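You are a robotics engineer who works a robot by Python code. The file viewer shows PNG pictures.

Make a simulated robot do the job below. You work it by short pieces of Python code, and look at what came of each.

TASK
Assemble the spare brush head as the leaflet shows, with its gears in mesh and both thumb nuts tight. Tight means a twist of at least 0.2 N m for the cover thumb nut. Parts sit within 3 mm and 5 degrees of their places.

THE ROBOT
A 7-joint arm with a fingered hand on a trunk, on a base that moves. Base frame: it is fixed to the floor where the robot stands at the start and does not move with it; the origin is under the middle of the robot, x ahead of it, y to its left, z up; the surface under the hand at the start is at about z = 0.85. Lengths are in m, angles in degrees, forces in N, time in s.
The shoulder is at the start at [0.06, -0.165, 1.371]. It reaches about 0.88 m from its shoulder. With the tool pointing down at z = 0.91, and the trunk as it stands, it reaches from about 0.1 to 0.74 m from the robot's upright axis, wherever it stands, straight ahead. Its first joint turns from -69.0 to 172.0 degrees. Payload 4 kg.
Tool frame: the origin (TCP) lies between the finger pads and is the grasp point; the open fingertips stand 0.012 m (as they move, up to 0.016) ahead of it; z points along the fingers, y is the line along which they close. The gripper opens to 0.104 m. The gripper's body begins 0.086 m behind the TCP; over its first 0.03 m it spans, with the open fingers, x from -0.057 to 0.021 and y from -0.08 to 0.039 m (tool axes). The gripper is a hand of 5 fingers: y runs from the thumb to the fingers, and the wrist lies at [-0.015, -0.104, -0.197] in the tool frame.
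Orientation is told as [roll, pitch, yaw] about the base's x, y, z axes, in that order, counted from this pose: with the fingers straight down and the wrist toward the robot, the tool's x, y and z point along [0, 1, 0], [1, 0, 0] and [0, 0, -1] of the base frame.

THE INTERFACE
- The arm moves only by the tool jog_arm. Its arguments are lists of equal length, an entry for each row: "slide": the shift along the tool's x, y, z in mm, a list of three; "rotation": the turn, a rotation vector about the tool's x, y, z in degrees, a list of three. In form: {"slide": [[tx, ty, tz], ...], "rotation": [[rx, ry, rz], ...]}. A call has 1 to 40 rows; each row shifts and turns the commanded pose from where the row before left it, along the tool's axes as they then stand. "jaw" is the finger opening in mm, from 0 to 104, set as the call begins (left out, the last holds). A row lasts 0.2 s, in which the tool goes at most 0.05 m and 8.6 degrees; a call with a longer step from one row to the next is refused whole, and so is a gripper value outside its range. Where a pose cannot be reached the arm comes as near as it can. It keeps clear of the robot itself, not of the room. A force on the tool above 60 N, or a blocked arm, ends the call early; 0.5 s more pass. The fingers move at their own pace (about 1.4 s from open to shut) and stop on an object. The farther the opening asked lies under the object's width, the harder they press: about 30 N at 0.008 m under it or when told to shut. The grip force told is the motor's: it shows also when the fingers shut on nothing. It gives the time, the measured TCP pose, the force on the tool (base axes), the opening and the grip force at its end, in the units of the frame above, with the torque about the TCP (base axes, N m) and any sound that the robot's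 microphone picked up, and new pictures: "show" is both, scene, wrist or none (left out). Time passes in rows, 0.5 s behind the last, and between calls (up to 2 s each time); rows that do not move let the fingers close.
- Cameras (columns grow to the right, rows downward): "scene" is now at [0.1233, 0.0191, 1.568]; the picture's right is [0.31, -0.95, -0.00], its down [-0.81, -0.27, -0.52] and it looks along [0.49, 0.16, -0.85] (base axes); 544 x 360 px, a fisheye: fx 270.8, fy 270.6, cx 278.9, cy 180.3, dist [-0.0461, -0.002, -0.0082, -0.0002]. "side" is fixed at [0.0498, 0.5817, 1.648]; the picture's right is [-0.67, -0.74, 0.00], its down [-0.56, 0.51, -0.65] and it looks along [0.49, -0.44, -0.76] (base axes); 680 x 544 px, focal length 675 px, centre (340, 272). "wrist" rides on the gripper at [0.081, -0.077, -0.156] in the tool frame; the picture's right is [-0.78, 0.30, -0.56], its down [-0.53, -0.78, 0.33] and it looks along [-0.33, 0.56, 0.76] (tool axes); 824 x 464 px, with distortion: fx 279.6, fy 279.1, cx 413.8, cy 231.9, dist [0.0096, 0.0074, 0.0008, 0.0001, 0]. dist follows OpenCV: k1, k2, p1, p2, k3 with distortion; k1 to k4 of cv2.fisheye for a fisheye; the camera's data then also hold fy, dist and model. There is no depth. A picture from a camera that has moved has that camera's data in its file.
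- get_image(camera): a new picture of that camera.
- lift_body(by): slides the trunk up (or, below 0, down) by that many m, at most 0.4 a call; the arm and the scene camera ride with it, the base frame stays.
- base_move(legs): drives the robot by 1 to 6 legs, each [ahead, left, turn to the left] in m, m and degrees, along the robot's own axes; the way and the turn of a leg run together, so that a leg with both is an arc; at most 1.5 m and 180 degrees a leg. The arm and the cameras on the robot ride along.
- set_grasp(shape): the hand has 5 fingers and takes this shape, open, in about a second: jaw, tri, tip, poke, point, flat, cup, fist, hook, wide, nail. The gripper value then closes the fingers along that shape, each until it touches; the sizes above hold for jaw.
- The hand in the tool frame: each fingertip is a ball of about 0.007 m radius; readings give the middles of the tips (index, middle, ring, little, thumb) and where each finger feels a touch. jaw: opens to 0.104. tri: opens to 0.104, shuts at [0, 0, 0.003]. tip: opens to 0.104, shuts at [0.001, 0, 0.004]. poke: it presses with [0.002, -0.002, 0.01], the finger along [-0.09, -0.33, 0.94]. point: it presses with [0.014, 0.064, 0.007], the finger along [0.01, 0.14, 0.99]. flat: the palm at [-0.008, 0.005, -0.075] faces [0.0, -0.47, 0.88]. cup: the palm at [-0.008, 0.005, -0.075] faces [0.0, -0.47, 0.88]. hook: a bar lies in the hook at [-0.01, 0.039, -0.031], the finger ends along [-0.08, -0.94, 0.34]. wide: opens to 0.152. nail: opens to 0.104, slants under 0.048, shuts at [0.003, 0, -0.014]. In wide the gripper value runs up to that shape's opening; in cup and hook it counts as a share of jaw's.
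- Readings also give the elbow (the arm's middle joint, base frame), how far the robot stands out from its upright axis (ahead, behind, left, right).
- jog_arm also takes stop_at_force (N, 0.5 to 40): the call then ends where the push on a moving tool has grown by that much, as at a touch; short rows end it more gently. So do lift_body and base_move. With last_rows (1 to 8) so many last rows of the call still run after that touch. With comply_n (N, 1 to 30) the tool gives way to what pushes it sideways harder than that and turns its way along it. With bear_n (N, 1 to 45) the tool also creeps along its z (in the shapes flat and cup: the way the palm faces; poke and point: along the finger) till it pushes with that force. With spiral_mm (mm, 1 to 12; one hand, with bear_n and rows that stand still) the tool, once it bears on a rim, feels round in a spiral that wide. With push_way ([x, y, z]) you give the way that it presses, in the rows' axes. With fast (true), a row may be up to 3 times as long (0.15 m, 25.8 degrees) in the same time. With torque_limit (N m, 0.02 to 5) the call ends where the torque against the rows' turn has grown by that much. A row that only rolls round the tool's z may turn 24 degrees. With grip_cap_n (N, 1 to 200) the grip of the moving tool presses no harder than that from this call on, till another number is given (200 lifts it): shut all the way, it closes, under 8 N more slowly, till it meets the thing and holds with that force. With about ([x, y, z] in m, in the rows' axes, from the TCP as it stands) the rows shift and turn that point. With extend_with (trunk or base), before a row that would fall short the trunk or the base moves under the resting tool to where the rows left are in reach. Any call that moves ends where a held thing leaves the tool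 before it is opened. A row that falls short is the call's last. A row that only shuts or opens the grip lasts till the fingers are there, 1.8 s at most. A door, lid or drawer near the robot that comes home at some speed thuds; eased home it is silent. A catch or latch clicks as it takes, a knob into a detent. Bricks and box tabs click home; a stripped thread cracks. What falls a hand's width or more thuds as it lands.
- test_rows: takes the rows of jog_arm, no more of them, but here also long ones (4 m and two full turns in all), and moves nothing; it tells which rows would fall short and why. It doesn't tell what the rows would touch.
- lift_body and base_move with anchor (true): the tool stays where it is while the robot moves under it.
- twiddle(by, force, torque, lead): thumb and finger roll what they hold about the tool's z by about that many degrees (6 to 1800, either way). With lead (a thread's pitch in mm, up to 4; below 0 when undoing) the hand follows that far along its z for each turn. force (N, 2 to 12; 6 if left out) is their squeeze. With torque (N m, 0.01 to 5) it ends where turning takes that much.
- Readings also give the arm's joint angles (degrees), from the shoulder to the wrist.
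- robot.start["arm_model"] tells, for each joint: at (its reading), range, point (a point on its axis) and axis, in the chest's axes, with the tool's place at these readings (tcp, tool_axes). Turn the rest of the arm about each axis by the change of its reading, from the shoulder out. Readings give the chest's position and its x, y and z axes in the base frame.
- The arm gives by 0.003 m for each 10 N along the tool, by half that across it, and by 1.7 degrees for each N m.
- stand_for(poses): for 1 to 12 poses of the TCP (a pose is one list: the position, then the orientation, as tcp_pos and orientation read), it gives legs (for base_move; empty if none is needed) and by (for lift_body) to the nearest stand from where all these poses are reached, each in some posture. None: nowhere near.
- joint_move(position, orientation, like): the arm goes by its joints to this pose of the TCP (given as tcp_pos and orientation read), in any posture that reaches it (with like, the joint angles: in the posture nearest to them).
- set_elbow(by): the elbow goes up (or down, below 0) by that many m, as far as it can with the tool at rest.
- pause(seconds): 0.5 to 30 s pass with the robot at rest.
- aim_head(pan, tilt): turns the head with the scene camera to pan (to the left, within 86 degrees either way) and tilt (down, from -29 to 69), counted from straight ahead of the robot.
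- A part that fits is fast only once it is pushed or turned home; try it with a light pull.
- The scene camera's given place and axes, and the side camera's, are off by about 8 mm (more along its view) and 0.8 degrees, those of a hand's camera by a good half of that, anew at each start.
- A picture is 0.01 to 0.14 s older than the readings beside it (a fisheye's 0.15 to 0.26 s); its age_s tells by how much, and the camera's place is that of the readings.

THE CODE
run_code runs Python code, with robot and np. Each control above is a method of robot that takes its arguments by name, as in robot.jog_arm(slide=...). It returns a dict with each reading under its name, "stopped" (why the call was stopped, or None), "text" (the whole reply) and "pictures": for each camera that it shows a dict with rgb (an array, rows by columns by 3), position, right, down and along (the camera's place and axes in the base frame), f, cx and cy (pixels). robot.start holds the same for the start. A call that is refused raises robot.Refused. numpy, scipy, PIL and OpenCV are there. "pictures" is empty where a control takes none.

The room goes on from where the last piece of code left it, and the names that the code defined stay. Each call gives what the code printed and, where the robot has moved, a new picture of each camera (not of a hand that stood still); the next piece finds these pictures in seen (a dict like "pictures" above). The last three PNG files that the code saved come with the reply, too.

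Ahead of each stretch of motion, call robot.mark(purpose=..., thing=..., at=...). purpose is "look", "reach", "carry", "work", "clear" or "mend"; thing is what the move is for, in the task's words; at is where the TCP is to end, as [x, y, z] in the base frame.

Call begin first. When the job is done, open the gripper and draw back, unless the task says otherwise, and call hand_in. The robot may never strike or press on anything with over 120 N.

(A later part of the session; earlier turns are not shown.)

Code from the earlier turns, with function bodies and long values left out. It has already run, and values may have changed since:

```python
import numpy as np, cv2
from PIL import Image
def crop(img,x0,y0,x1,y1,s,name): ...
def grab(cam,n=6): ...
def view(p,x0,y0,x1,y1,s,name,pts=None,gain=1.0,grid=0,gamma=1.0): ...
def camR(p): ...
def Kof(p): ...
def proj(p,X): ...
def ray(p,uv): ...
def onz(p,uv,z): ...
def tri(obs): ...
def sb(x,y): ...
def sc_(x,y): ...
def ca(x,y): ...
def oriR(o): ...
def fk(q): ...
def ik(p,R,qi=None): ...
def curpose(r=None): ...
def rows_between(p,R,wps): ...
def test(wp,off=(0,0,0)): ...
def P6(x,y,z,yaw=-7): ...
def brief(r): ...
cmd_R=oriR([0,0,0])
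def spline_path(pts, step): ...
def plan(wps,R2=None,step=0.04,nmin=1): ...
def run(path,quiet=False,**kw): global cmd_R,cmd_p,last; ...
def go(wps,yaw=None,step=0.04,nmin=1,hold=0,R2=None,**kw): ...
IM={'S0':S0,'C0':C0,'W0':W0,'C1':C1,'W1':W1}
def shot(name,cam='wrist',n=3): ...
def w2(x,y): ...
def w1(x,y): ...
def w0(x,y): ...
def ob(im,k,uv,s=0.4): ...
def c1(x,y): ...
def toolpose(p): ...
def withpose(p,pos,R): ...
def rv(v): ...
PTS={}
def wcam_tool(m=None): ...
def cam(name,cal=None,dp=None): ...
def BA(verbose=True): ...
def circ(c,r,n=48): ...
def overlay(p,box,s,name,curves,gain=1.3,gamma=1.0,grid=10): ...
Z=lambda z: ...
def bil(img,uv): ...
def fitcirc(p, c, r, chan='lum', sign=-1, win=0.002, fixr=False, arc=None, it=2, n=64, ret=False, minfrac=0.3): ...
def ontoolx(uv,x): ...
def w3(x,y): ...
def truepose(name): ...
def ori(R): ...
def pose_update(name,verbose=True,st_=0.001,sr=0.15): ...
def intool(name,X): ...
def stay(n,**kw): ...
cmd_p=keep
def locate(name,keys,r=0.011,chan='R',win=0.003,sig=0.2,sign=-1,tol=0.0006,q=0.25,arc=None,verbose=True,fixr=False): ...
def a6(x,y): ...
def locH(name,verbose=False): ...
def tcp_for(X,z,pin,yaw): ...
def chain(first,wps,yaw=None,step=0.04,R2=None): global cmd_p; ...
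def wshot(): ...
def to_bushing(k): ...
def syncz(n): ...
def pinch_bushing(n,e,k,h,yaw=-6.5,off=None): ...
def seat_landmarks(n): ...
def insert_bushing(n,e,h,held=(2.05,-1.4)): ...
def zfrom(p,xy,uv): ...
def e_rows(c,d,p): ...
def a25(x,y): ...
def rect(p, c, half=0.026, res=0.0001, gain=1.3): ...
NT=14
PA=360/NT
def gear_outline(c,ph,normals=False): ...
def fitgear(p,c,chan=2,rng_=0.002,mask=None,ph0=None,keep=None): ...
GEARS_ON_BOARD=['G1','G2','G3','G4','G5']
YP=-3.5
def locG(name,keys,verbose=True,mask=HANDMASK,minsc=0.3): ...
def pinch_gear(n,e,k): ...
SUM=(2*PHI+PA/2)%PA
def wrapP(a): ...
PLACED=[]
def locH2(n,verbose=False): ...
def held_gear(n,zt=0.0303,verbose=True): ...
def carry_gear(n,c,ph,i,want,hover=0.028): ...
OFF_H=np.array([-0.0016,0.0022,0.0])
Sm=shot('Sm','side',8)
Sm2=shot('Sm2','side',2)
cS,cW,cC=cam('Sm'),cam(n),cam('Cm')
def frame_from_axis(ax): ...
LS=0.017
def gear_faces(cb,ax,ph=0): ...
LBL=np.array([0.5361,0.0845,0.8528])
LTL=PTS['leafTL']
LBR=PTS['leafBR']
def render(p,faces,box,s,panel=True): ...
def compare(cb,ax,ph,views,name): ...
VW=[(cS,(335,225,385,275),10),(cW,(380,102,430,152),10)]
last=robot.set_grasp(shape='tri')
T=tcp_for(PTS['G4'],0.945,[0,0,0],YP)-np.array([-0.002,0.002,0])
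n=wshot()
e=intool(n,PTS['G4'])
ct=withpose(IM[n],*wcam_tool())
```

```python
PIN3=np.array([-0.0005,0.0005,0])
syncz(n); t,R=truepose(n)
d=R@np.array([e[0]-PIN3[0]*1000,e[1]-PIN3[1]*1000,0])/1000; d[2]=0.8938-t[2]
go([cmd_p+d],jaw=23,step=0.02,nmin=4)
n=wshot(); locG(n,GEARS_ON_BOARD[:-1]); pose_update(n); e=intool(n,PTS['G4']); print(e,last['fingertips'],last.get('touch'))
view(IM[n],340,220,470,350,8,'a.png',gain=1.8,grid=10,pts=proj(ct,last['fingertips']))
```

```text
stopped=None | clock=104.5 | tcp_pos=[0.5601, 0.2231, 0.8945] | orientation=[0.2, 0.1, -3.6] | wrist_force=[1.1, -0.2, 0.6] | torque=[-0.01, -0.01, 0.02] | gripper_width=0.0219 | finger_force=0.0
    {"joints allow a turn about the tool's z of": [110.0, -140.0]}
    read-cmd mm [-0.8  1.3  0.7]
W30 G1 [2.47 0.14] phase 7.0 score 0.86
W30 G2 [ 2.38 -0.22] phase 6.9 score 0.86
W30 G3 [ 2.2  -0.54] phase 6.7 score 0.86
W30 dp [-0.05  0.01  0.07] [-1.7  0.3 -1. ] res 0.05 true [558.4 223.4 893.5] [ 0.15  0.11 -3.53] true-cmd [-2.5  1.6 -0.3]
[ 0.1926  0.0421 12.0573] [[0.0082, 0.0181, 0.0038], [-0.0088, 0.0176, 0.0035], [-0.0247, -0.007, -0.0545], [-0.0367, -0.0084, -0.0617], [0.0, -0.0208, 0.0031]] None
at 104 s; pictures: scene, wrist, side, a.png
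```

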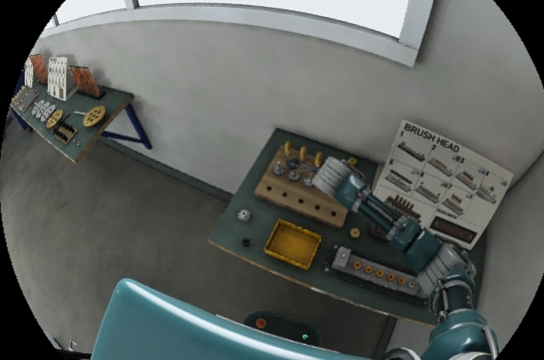

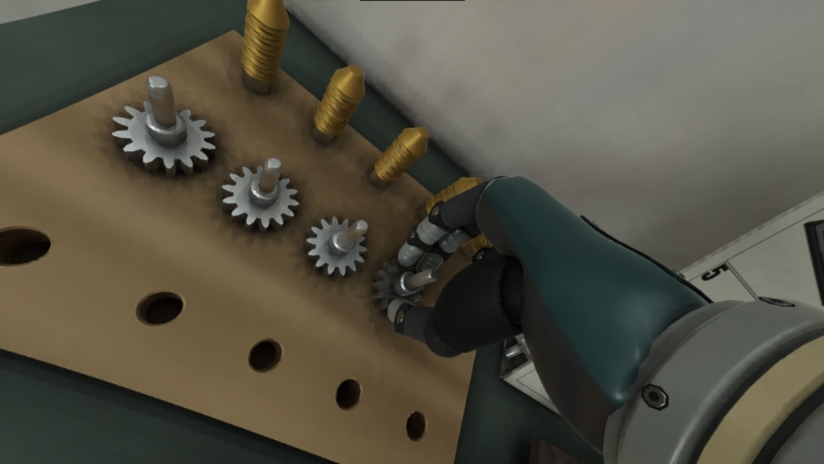

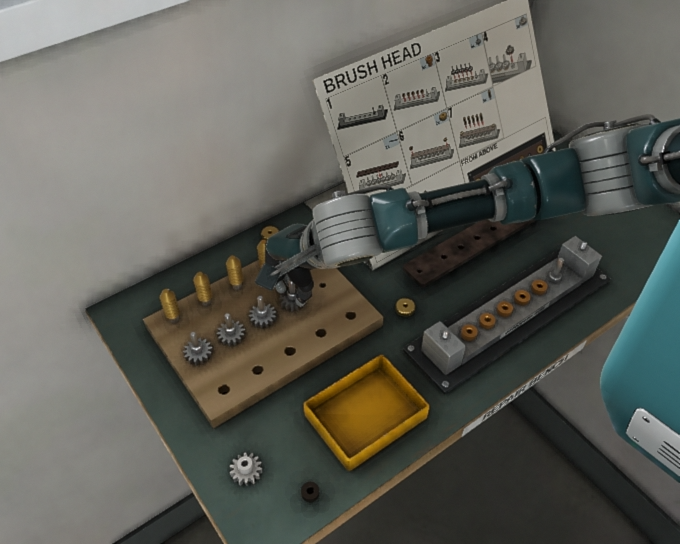

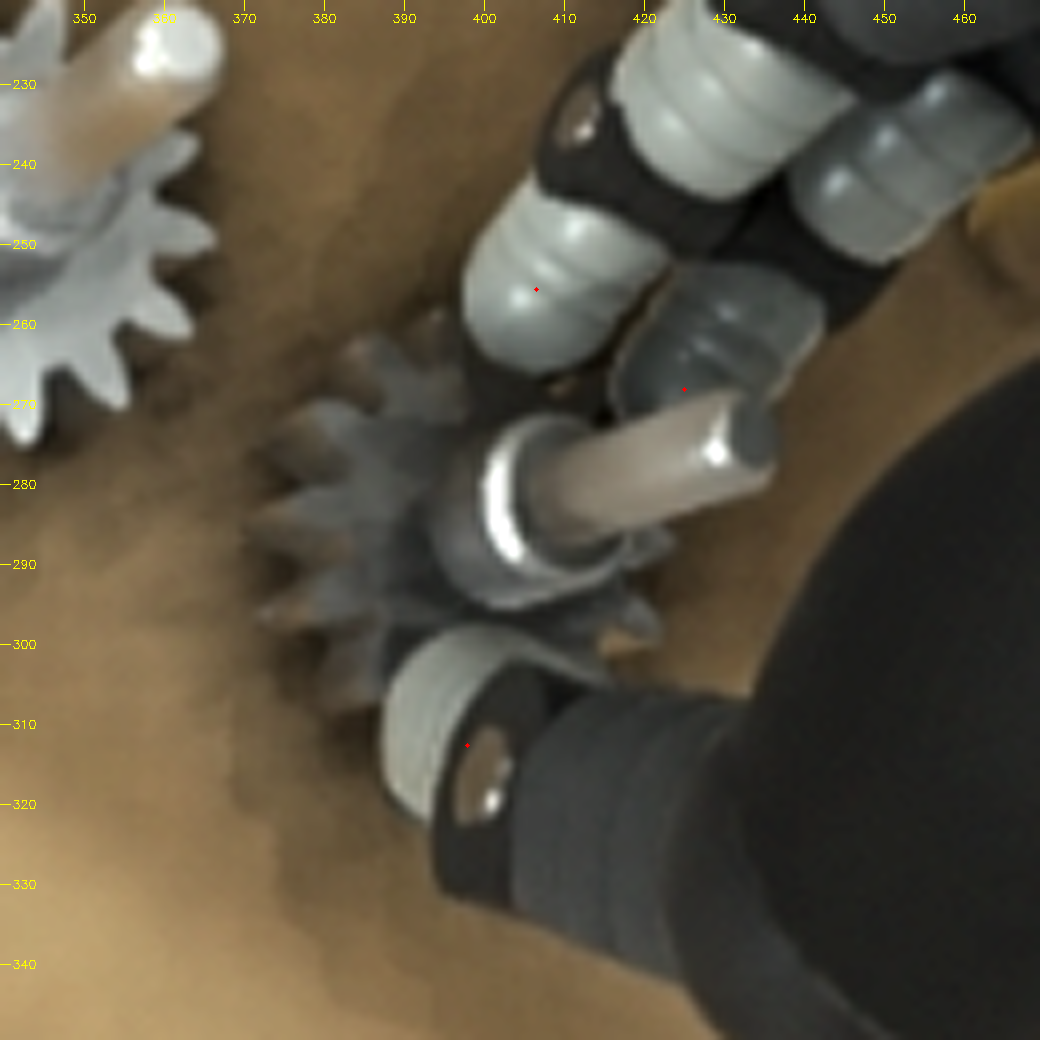

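```python
Wg4=n
p=cmd_p+[0,0,-0.0008]
r=run([(p,cmd_R)]*2,jaw=0,grip_cap_n=8); print(r['fingertips'])
n=wshot(); locG(n,GEARS_ON_BOARD[:-1],verbose=False); pose_update(n); print(intool(n,PTS['G4']))
im1=view(IM[n],350,230,460,340,7,None,gain=2.0,grid=10,pts=proj(ct,last['fingertips']))
tc=r.get('touch'); 
if tc and tc[0] and tc[1] and tc[4]:
    robot.mark(purpose='carry',thing='gear spindle',at=[0.3476,0.079,0.903])
    r=run([(cmd_p+[0,0,z],cmd_R) for z in (0.005,0.013,0.022,0.028)]); print(r['fingertips'])
    n=wshot(); locG(n,GEARS_ON_BOARD[:-1],verbose=False); pose_update(n)
    im2=view(IM[n],350,230,460,340,7,None,gain=2.0,grid=10,pts=proj(ct,last['fingertips']))
    Image.fromarray(np.hstack([im1,im2])).save('a.png')
else: Image.fromarray(im1).save('a.png')
```

```text
stopped=None | clock=106.2 | tcp_pos=[0.5601, 0.2232, 0.8944] | orientation=[0.2, 0.1, -3.6] | wrist_force=[-3.7, -0.7, 1.0] | torque=[0.05, 0.01, 0.0] | gripper_width=0.0066 | finger_force=8.2
    {'touch': [[0.006, 0.0057, 0.0034], [-0.0047, 0.0057, 0.0034], None, None, [0.0, -0.0083, 0.0043]], "joints allow a turn about the tool's z of": [110.0, -60.0]}
    read-cmd mm [-0.8  1.4  1.4]
[[0.0092, 0.0102, 0.0041], [-0.0082, 0.0087, 0.0041], [-0.0255, -0.0071, -0.0617], [-0.0359, -0.0082, -0.0665], [-0.0003, -0.0121, 0.0026]]
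W31 dp [-0.04  0.01  0.07] [-1.7  0.4 -1. ] res 0.04 true [558.4 223.6 893.4] [ 0.16  0.11 -3.53] true-cmd [-2.5  1.7  0.4]
[ 0.0584  0.0969 11.9235]
stopped=None | clock=107.5 | tcp_pos=[0.5582, 0.2237, 0.9208] | orientation=[0.2, 0.1, -3.6] | wrist_force=[-0.8, -0.2, -0.5] | torque=[-0.03, -0.02, 0.01] | gripper_width=0.0062 | finger_force=7.7
    {'touch': [[0.0051, 0.0067, 0.0035], [-0.0049, 0.0058, 0.0043], None, None, [0.0012, -0.006, 0.0034]], "joints allow a turn about the tool's z of": [120.0, -150.0]}
    read-cmd mm [-2.7  1.9 -0.2]
[[0.0081, 0.0111, 0.0044], [-0.0082, 0.0087, 0.0041], [-0.0247, -0.0044, -0.0657], [-0.0364, -0.0062, -0.0699], [-0.0003, -0.0121, 0.0026]]
W32 dp [-0.03 -0.    0.04] [ 0.4  0.1 -0.2] res 0.07 true [558.6 223.8 920.6] [ 0.17  0.1  -3.56] true-cmd [-2.3  2.  -0.4]
at 107 s; pictures: scene, wrist, side, a.png
```

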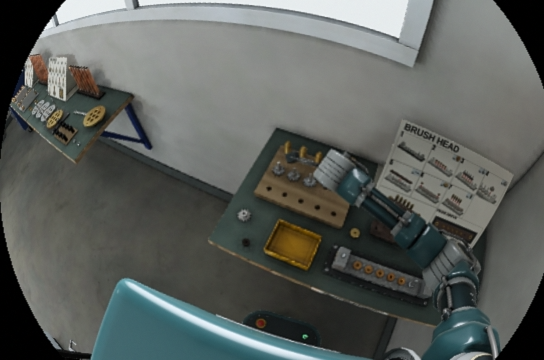

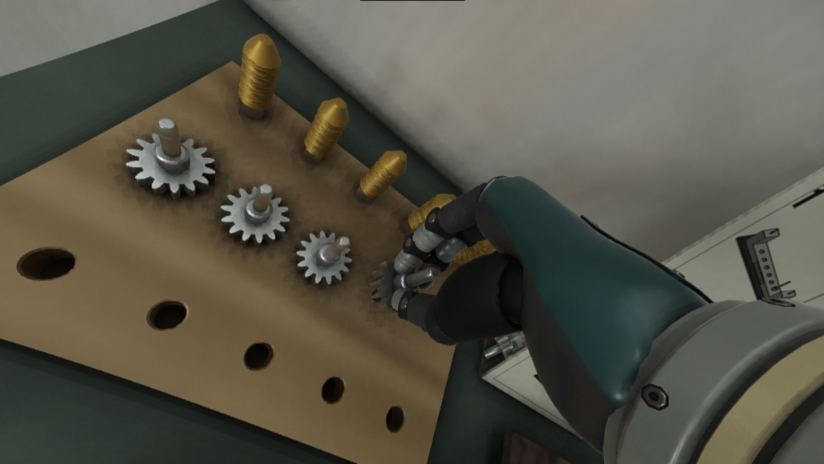

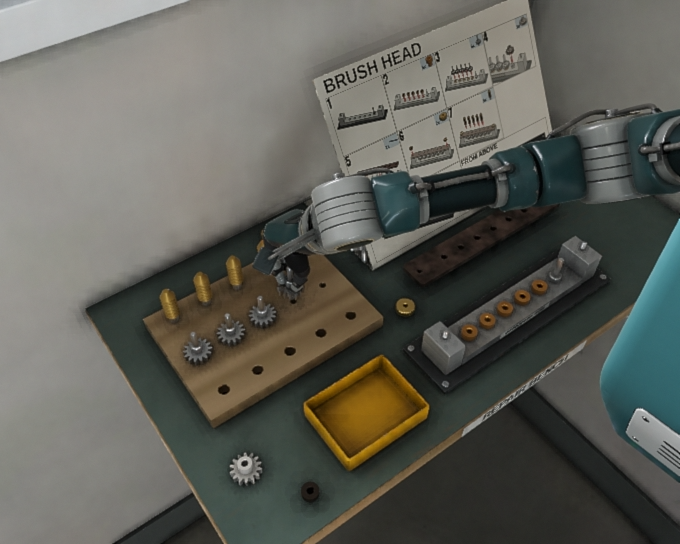

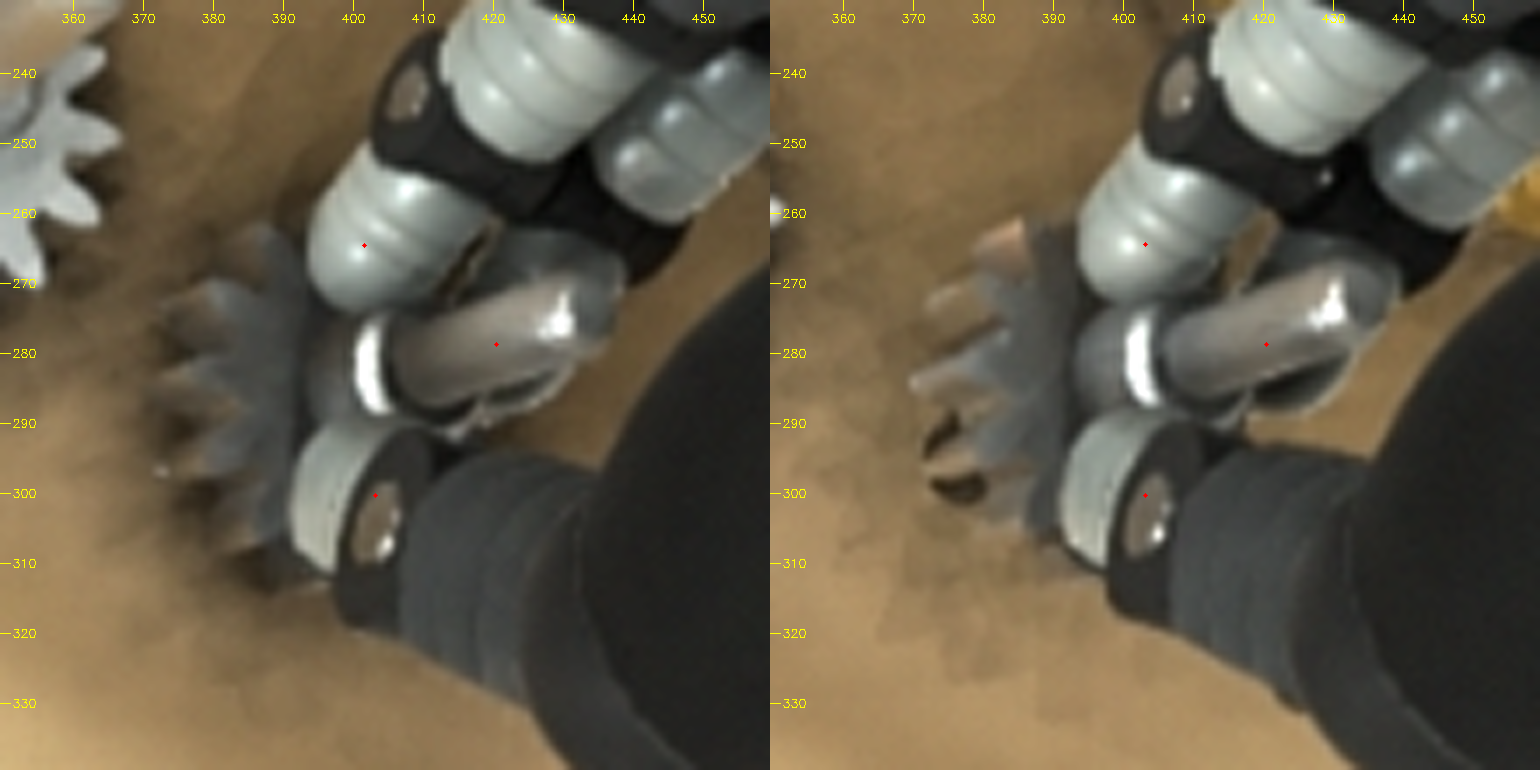

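```python
Wg4b=n; GEARS_ON_BOARD.remove('G4')
def carry3(i,dyaw,g=(0.0,0.0006),lift=False,hover=0.023):
    yaw=ori(cmd_R)[2]+dyaw
    T=tcp_for(PTS['k%d'%i],PTS['k%d'%i][2]+0.022+hover,g,yaw)-OFF_H
    robot.mark(purpose='carry',thing='gear spindle',at=(T-[0,0,hover]).tolist())
    up=cmd_p.copy(); up[2]=0.972; mid=T.copy(); mid[2]=0.972
    if lift: path=chain([(cmd_p+[0,0,z],cmd_R) for z in (0.005,0.013,0.024)],[up,mid,T],yaw=yaw,step=0.034)
    else: path=plan([up,mid,T],oriR([0,0,yaw]),0.034)
    r=run(path); print(r['fingertips'])
    n3=wshot(); locH2(n3); print('bushing in tool',intool(n3,PTS['k%d'%i]))
    return n3
OFF_H=np.array([-0.0025,0.0024,0.0])
n=carry3(1,-6.4)
def gear_curves(c,ph,ax=(0,0,1.)):
    ax=np.array(ax,float); ax/=np.linalg.norm(ax); v=np.cross([0,0,1.],ax); Rt=rv(v)
    f=lambda X:(X-c)@Rt.T+c
    return [f(gear_outline(c,ph)),f(circ(c+Z(.037),.003,24)),f(circ(c+Z(.036),.004,32)),f(circ(c+Z(.009),.0075)),f(gear_outline(c-Z(.01),ph))[::3]]
t,R=truepose(n); c=t+R@np.array([0,0.0006,0.012])
overlay(cam(n),(355,240,450,325),14,'a.png',gear_curves(c,0.6)+[circ(PTS['k1'],.011)],gain=1.8)
view(IM[n],355,240,450,325,14,'b.png',gain=1.8,grid=10)
```

```text
stopped=None | clock=110.7 | tcp_pos=[0.347, 0.0801, 0.927] | orientation=[0.1, 0.3, -9.6] | wrist_force=[0.4, -0.1, -0.8] | torque=[0.02, -0.02, 0.02] | gripper_width=0.0057 | finger_force=8.1
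    {'touch': [[0.0054, 0.0071, 0.0044], [-0.0051, 0.0069, 0.0051], None, None, [0.0004, -0.006, 0.003]], "joints allow a turn about the tool's z of": [40.0, -80.0]}
    read-cmd mm [-2.5  3.3  1.1]
[[0.0081, 0.0111, 0.0044], [-0.0082, 0.0087, 0.0041], [-0.0247, -0.0044, -0.0657], [-0.0364, -0.0062, -0.0699], [0.0008, -0.0115, 0.0021]]
W33 dp [-0.02 -0.01 -0.01] [ 0.4 -0.8  0. ] res 0.09 true [347.4  79.3 927. ] [ 0.08  0.28 -9.61] true-cmd [-2.1  2.5  1.1]
bushing in tool [-0.2151  0.4971 46.1432]
at 111 s; pictures: scene, wrist, side, a.png, b.png
```

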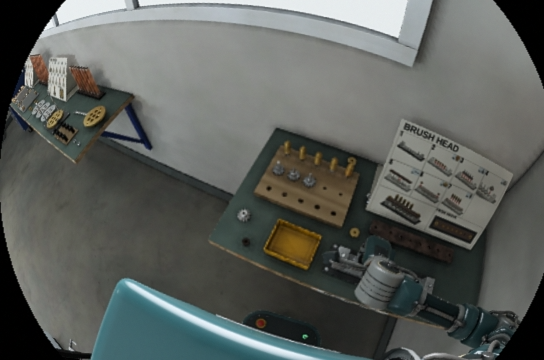

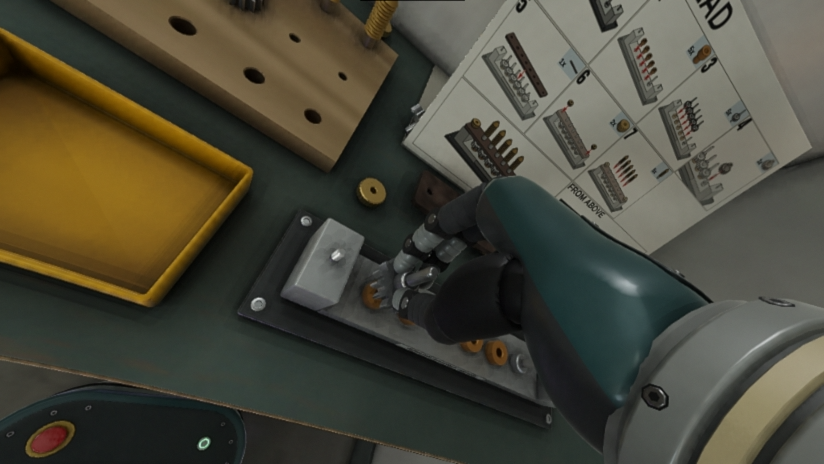

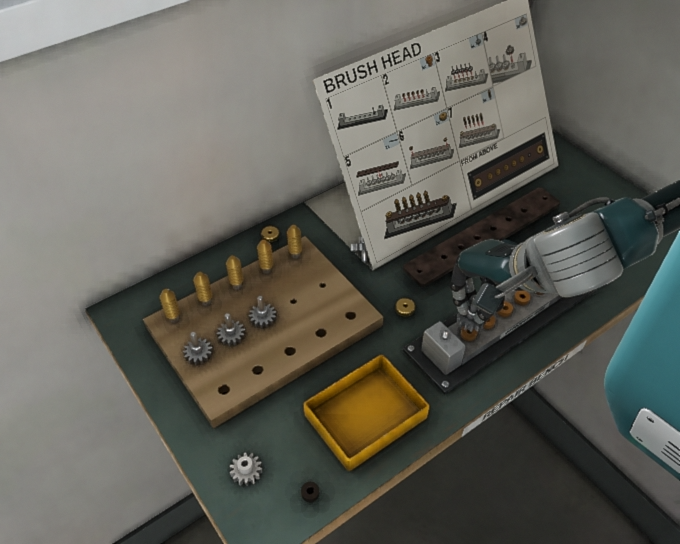

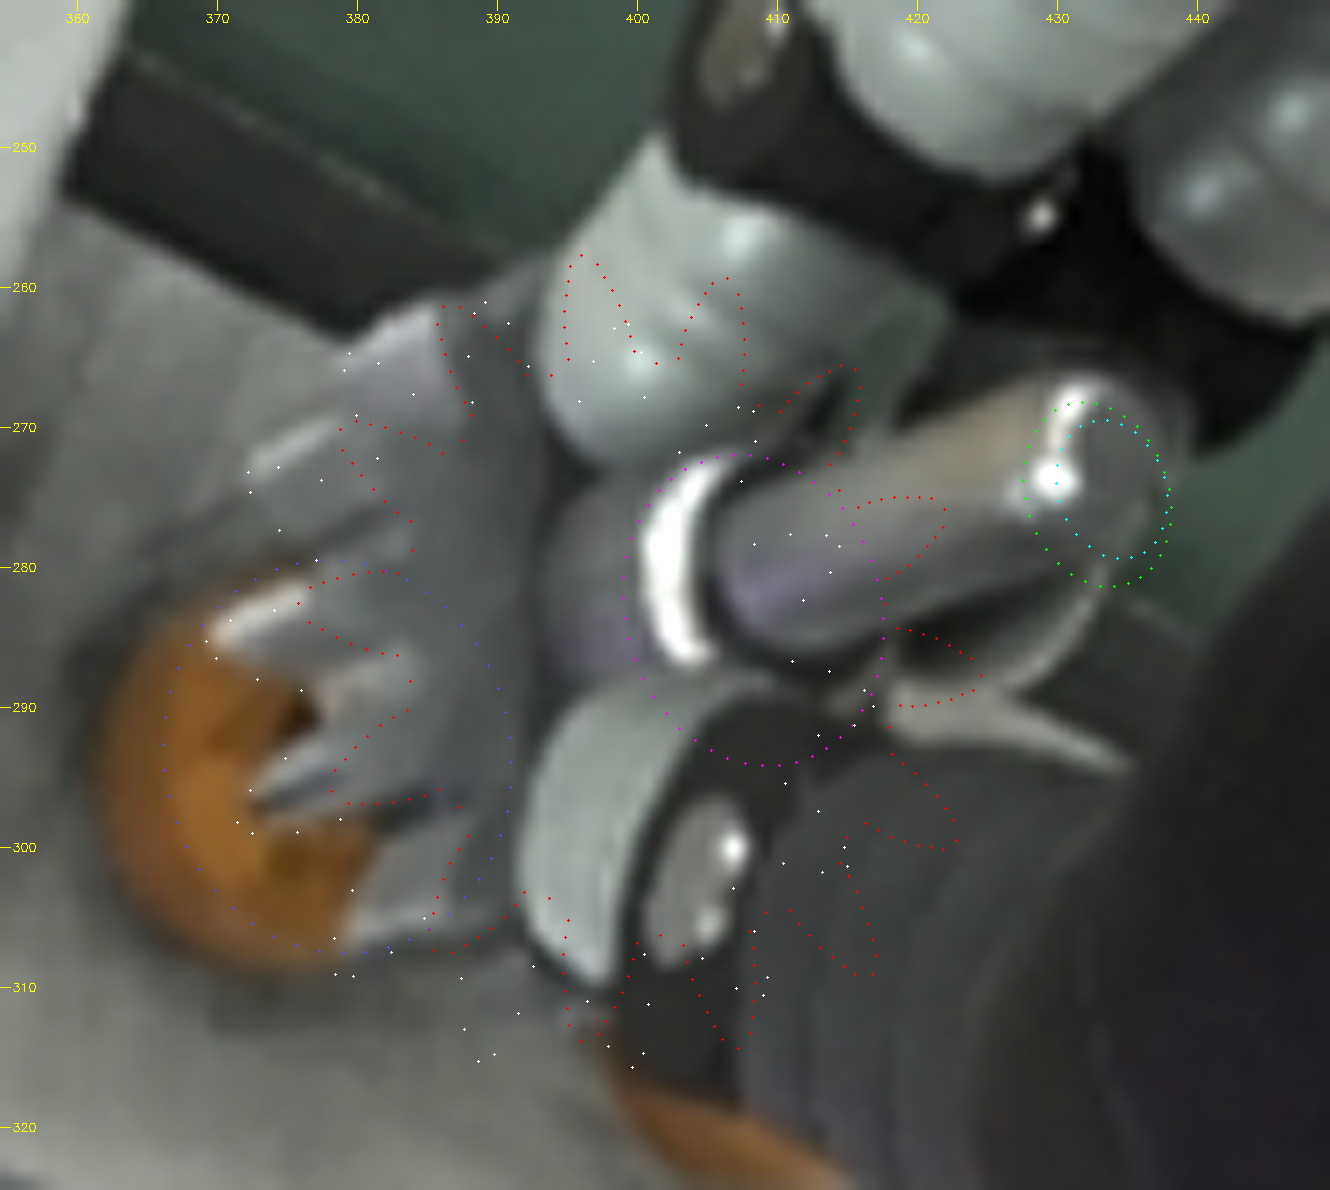

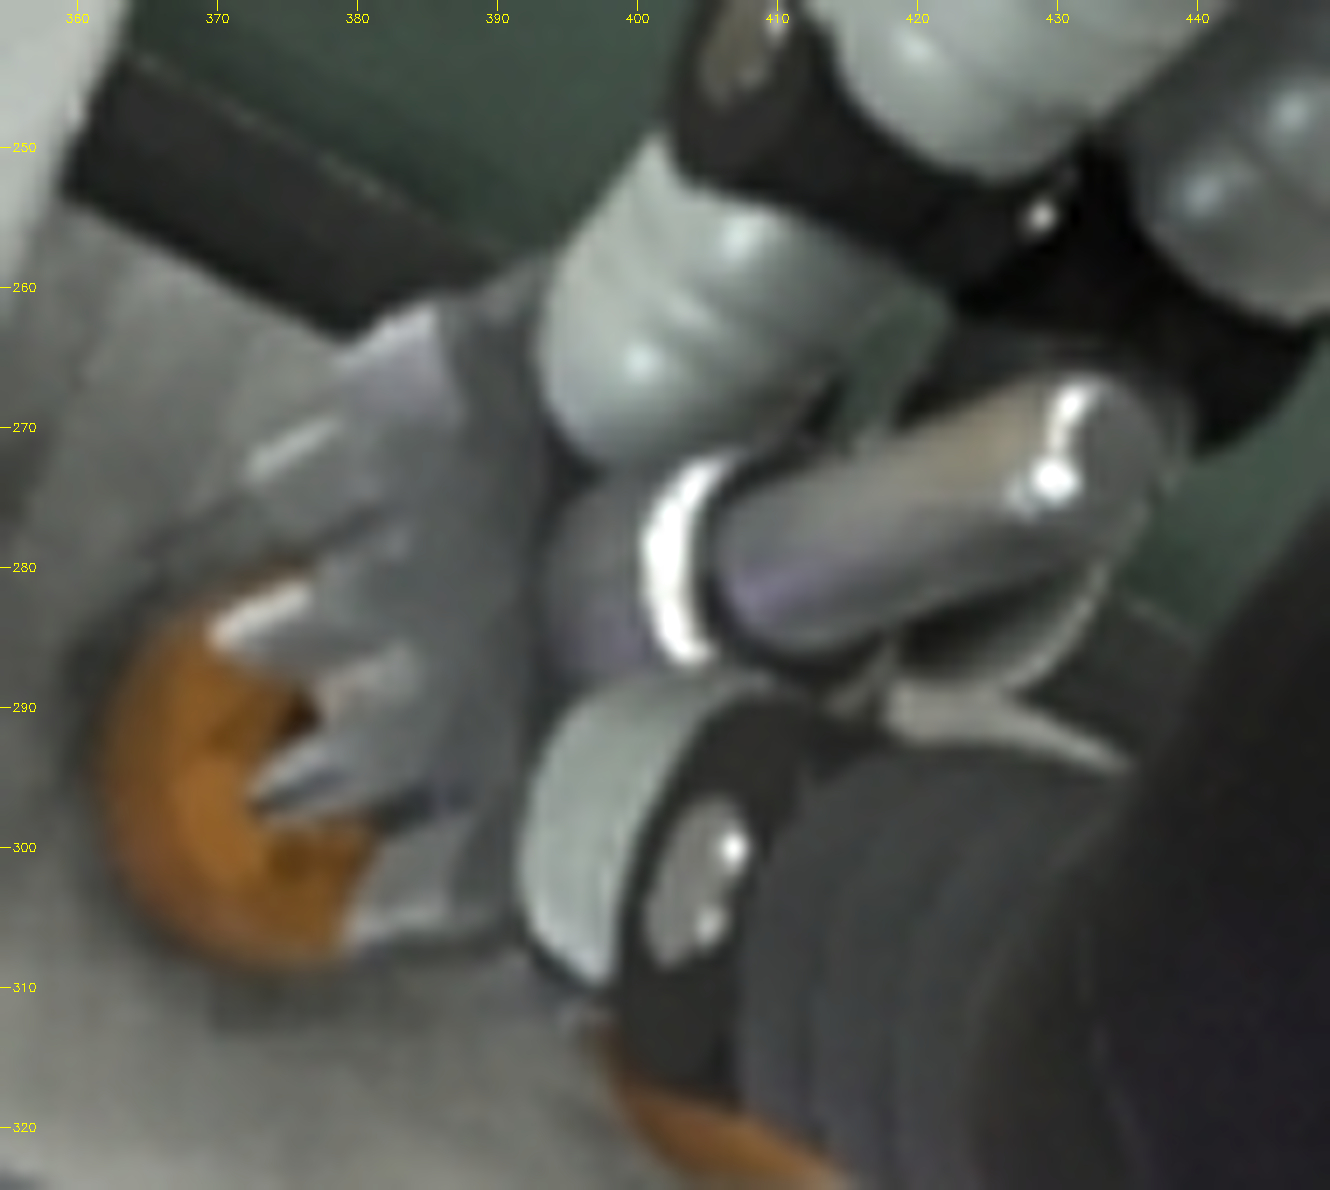

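```python
def insert3(n,i,held=(0.0,0.6),dyaw=0.0,F=3):
    syncz(n); t,R=truepose(n); k='k%d'%i; e=intool(n,PTS[k])
    d=R@np.array([e[0]-held[0],e[1]-held[1],0])/1000; d[2]=0
    D=e[2]-22.0+0.5
    zs=[3,6,9,13,17,D-3,D] if D>22 else np.linspace(0,D,6)[1:]
    R2=oriR(ori(cmd_R)+[0,0,dyaw])
    z0=cmd_p[2]
    r=run([(cmd_p+d+[0,0,-z/1000],R2) for z in zs],stop_at_force=F,quiet=True)
    print(r['stopped'] and r['stopped'][:20],r['tcp_pos'],r['wrist_force'],r['gripper_width'],r.get('touch'))
    n2=wshot(); locH2(n2); e2=intool(n2,PTS[k]); print('bushing in tool',e2)
    if r['stopped']: cmd_p[2]=truepose(n2)[0][2]-0.0003
    return n2,e2
n,e=insert3(n,1)
c=PTS['k1']+Z(.010)
overlay(cam(n),(355,240,450,325),14,'a.png',gear_curves(c,0.6),gain=1.8)
```

```text
stopped in row 7: th [0.3471, 0.0795, 0.9027] [-0.4, -0.4, -0.8] 0.0059 [[0.0068, 0.007, 0.0039], [-0.0045, 0.0061, 0.0024], None, None, [0.0013, -0.0064, 0.0044]]
W34 dp [ 0.   -0.04  0.04] [ 0.6 -0.3  0.9] res 0.22 true [347.7  79.2 903.6] [ 0.11  0.26 -9.66] true-cmd [-1.7  2.6  1.2]
bushing in tool [-0.2069  0.0561 22.7328]
at 113 s; pictures: scene, wrist, side, a.png
```

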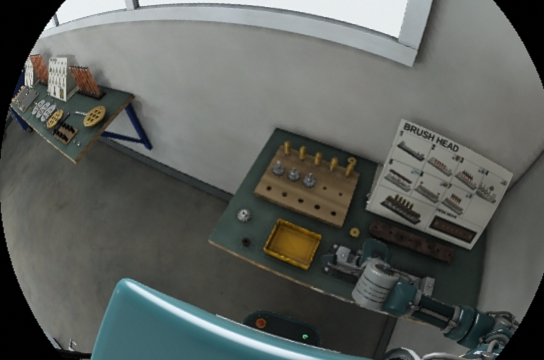

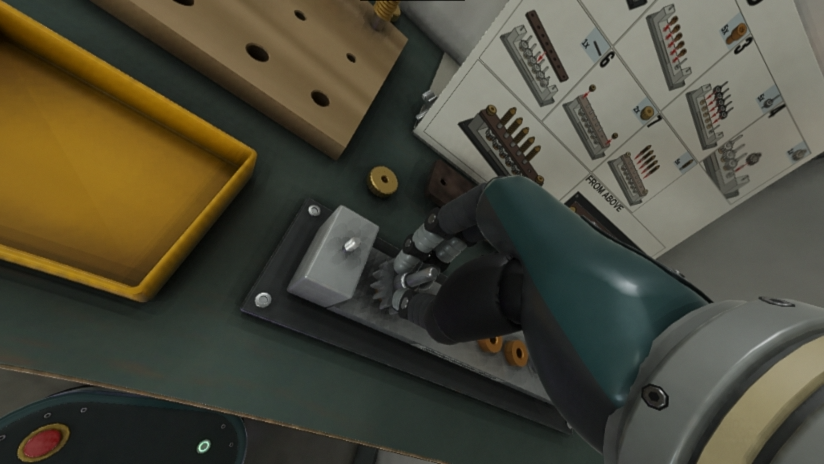

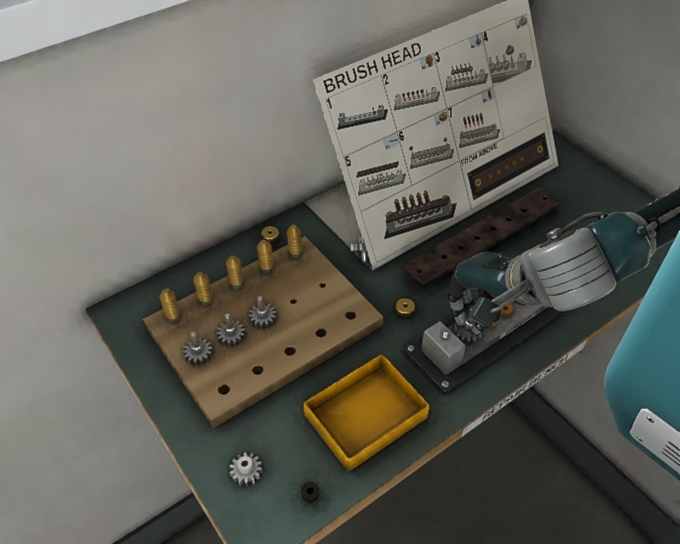

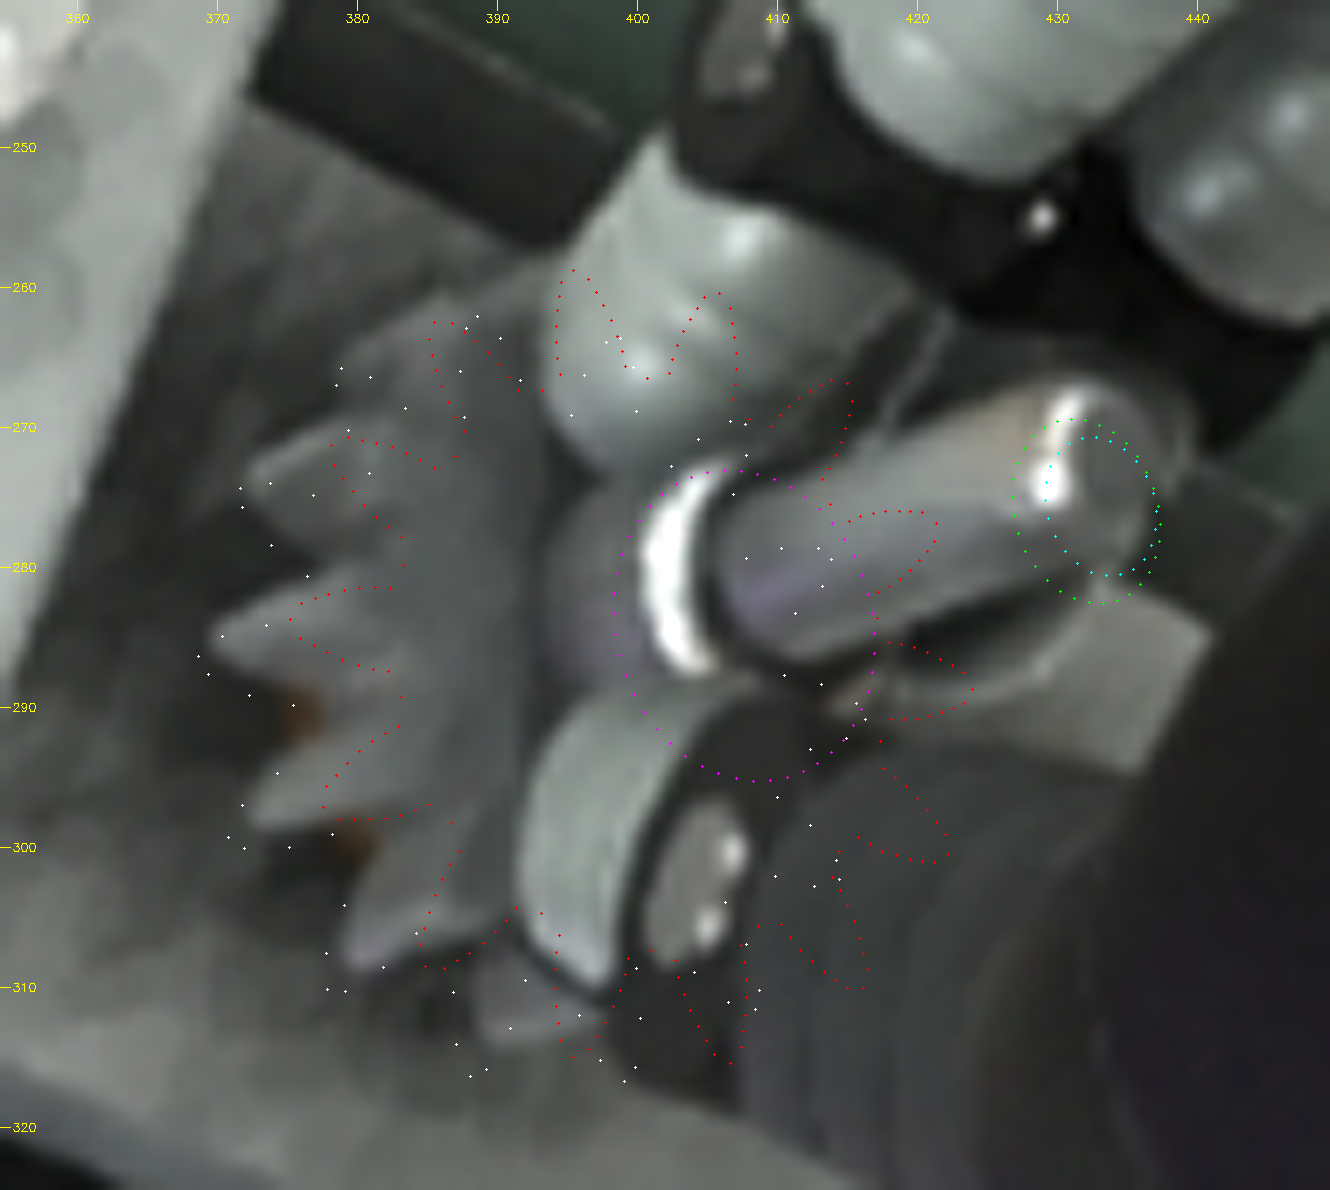

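```python
PLACED.append('P1')
def release_and_reach_gear(k,offG,yaw=YP):
    robot.mark(purpose='clear',thing='gear spindle',at=(cmd_p+[0,0,0.05]).tolist())
    run([(cmd_p.copy(),cmd_R),(cmd_p+[0,0,0.001],cmd_R)],jaw=23,quiet=True)
    T=tcp_for(PTS[k],0.8965,PIN3,yaw)-offG
    robot.mark(purpose='reach',thing='gear spindle',at=T.tolist())
    up=cmd_p.copy(); up[2]=0.968; mid=T.copy(); mid[2]=0.962
    go([up,mid,T],yaw=yaw)
    n=wshot(); locG(n,GEARS_ON_BOARD if len(GEARS_ON_BOARD)<3 else GEARS_ON_BOARD[:-1],mask=TRIMASK,minsc=0.15); pose_update(n); e=intool(n,PTS[k]); print('gear in tool',e)
    return n,e
TRIMASK=np.zeros((464,824),np.uint8)
cv2.fillPoly(TRIMASK,[np.array([(393,250),(430,195),(500,170),(620,215),(824,290),(824,464),(590,464),(520,350),(470,370),(430,355),(392,332),(385,305),(395,290),(395,270)])],1)
n,e=release_and_reach_gear('G3',np.array([-0.0024,0.0018,0]))
view(IM[n],340,220,470,350,8,'a.png',gain=1.8,grid=10,pts=proj(ct,last['fingertips']))
```

```text
stopped=None | clock=117.9 | tcp_pos=[0.5638, 0.275, 0.8945] | orientation=[0.2, 0.2, -3.3] | wrist_force=[-0.3, 0.9, 0.1] | torque=[0.0, 0.0, 0.02] | gripper_width=0.023 | finger_force=0.0
    {"joints allow a turn about the tool's z of": [80.0, -130.0]}
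    read-cmd mm [-1.9  1.  -2. ]
W35 G1 [-0.68 -1.02] phase 7.0 score 0.85
W35 G2 [-0.64 -0.98] phase 6.7 score 0.86
W35 dp [ 0.01 -0.   -0.02] [0.6 1.  0.1] res 0.02 true [564.4 276.  894.6] [ 0.21  0.2  -3.32] true-cmd [-1.3  2.  -1.9]
gear in tool [-0.7945 -0.5337 13.1682]
at 118 s; pictures: scene, wrist, side, a.png
```

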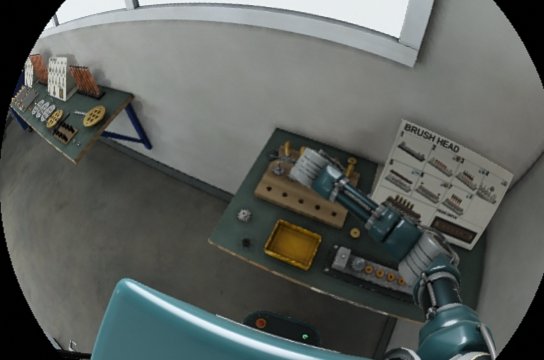

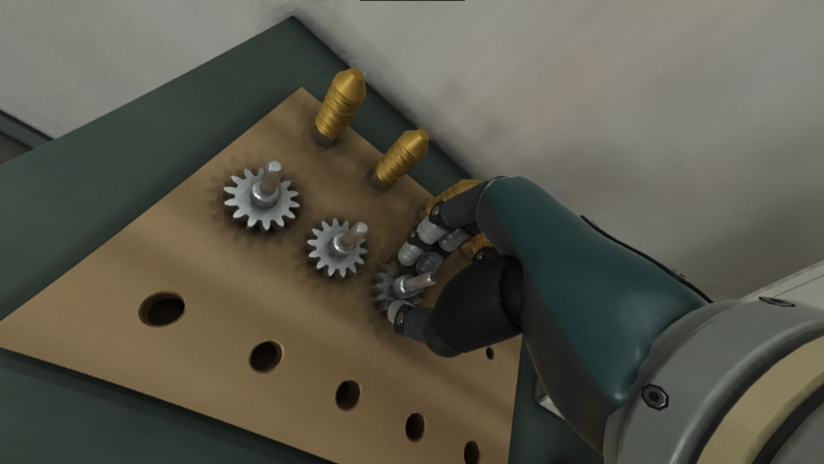

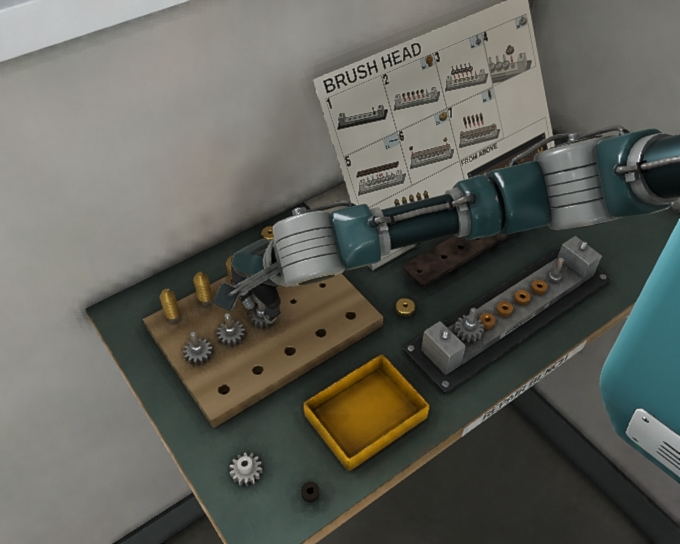

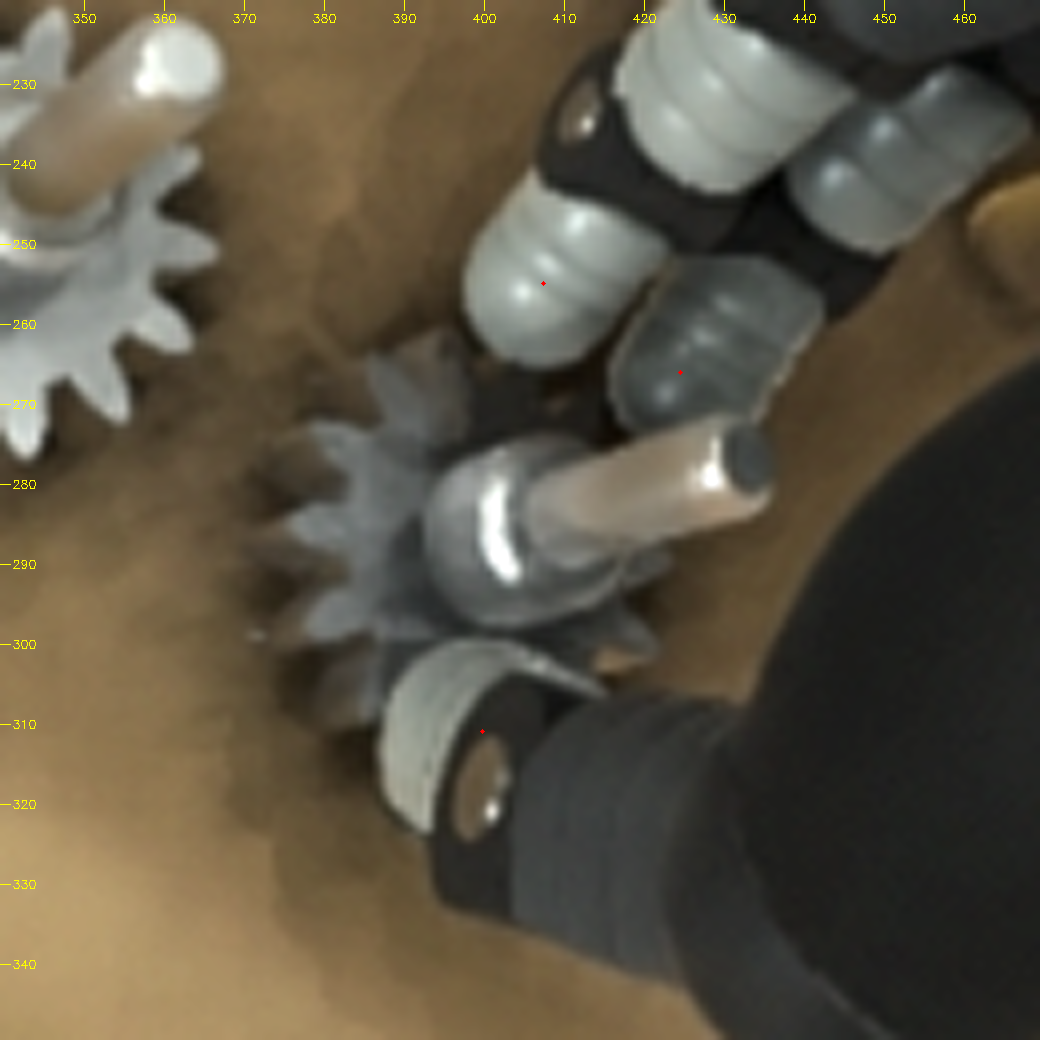

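```python
PH={}
def placed_phase(n,i,mask=None,chan=3,verbose=True):
    c0=PTS['k%d'%i]+Z(.010); p=cam(n)
    c,ph,sc=fitgear(p,c0,chan=chan,rng_=0.001,mask=mask)
    if verbose: print(n,'gear',i,np.round((c-c0)*1000,2)[:2],'phase',round(wrapP(ph),1),'score',round(sc,2))
    return c,wrapP(ph),sc
def grip3(n,e,k):
    syncz(n); t,R=truepose(n)
    d=R@np.array([e[0]-0.0,e[1]-0.9,0])/1000; d[2]=-(e[2]-11.6)/1000
    p=cmd_p+d
    r=run([(p,cmd_R)]*2,jaw=0,grip_cap_n=8); 
    tc=r.get('touch'); assert tc and tc[0] and tc[1] and tc[4]
    GEARS_ON_BOARD.remove(k)
shot('Sx','side',4); c1_,PH[1],sc=placed_phase('Sx',1)
overlay(cam('Sx'),(445,300,500,350),14,'b.png',[gear_outline(c1_,PH[1])],gain=1.8)
grip3(n,e,'G3')
want=wrapP(SUM-PH[1]); print('want',want)
OFF_H=np.array([-0.0020,0.0024,0.0])
n=carry3(2,wrapP(want-7.0),g=(0,0.0007),lift=True)
c1_,PH[1],sc=placed_phase(n,1,mask=TRIMASK)
t,R=truepose(n); c=t+R@np.array([0,0.0009,0.012])
overlay(cam(n),(320,220,450,325),10,'a.png',gear_curves(c,want)+[gear_outline(c1_,PH[1])],gain=1.8)
```

```text
Sx gear 1 [ 1.35 -0.11] phase 2.1 score 0.4
stopped=None | clock=119.5 | tcp_pos=[0.5611, 0.2745, 0.8942] | orientation=[0.3, 0.2, -3.3] | wrist_force=[-0.3, 1.7, 1.1] | torque=[0.0, -0.01, 0.01] | gripper_width=0.0068 | finger_force=6.7
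    {'touch': [[0.0052, 0.0084, 0.0043], [-0.0047, 0.007, 0.0044], None, None, [0.0004, -0.0046, 0.0024]], "joints allow a turn about the tool's z of": [90.0, -130.0]}
    read-cmd mm [-3.1  1.2  1.1]
want -0.7747631984378565
stopped=None | clock=123.8 | tcp_pos=[0.3423, 0.0434, 0.9263] | orientation=[-0.2, 0.2, -11.1] | wrist_force=[0.6, -0.6, -0.3] | torque=[0.01, 0.01, 0.01] | gripper_width=0.0069 | finger_force=8.2
    {'touch': [[0.0052, 0.0069, 0.0041], [-0.006, 0.0073, 0.0041], None, None, [0.0, -0.0047, 0.0031]], "joints allow a turn about the tool's z of": [50.0, -60.0]}
    read-cmd mm [-2.9  0.8  0.4]
[[0.0095, 0.0113, 0.0042], [-0.0084, 0.011, 0.0024], [-0.0247, -0.0042, -0.0664], [-0.0361, -0.0062, -0.0703], [0.0001, -0.0109, 0.0029]]
W36 dp [ 0.03 -0.01  0.05] [ 0.6  0.5 -0.1] res 0.13 true [342.9  43.9 926.2] [ -0.17   0.2  -11.05] true-cmd [-2.3  1.4  0.3]
bushing in tool [ 1.2097  0.9429 45.2662]
W36 gear 1 [1.24 0.04] phase 1.7 score 0.53
at 124 s; pictures: scene, wrist, side, b.png, a.png
```

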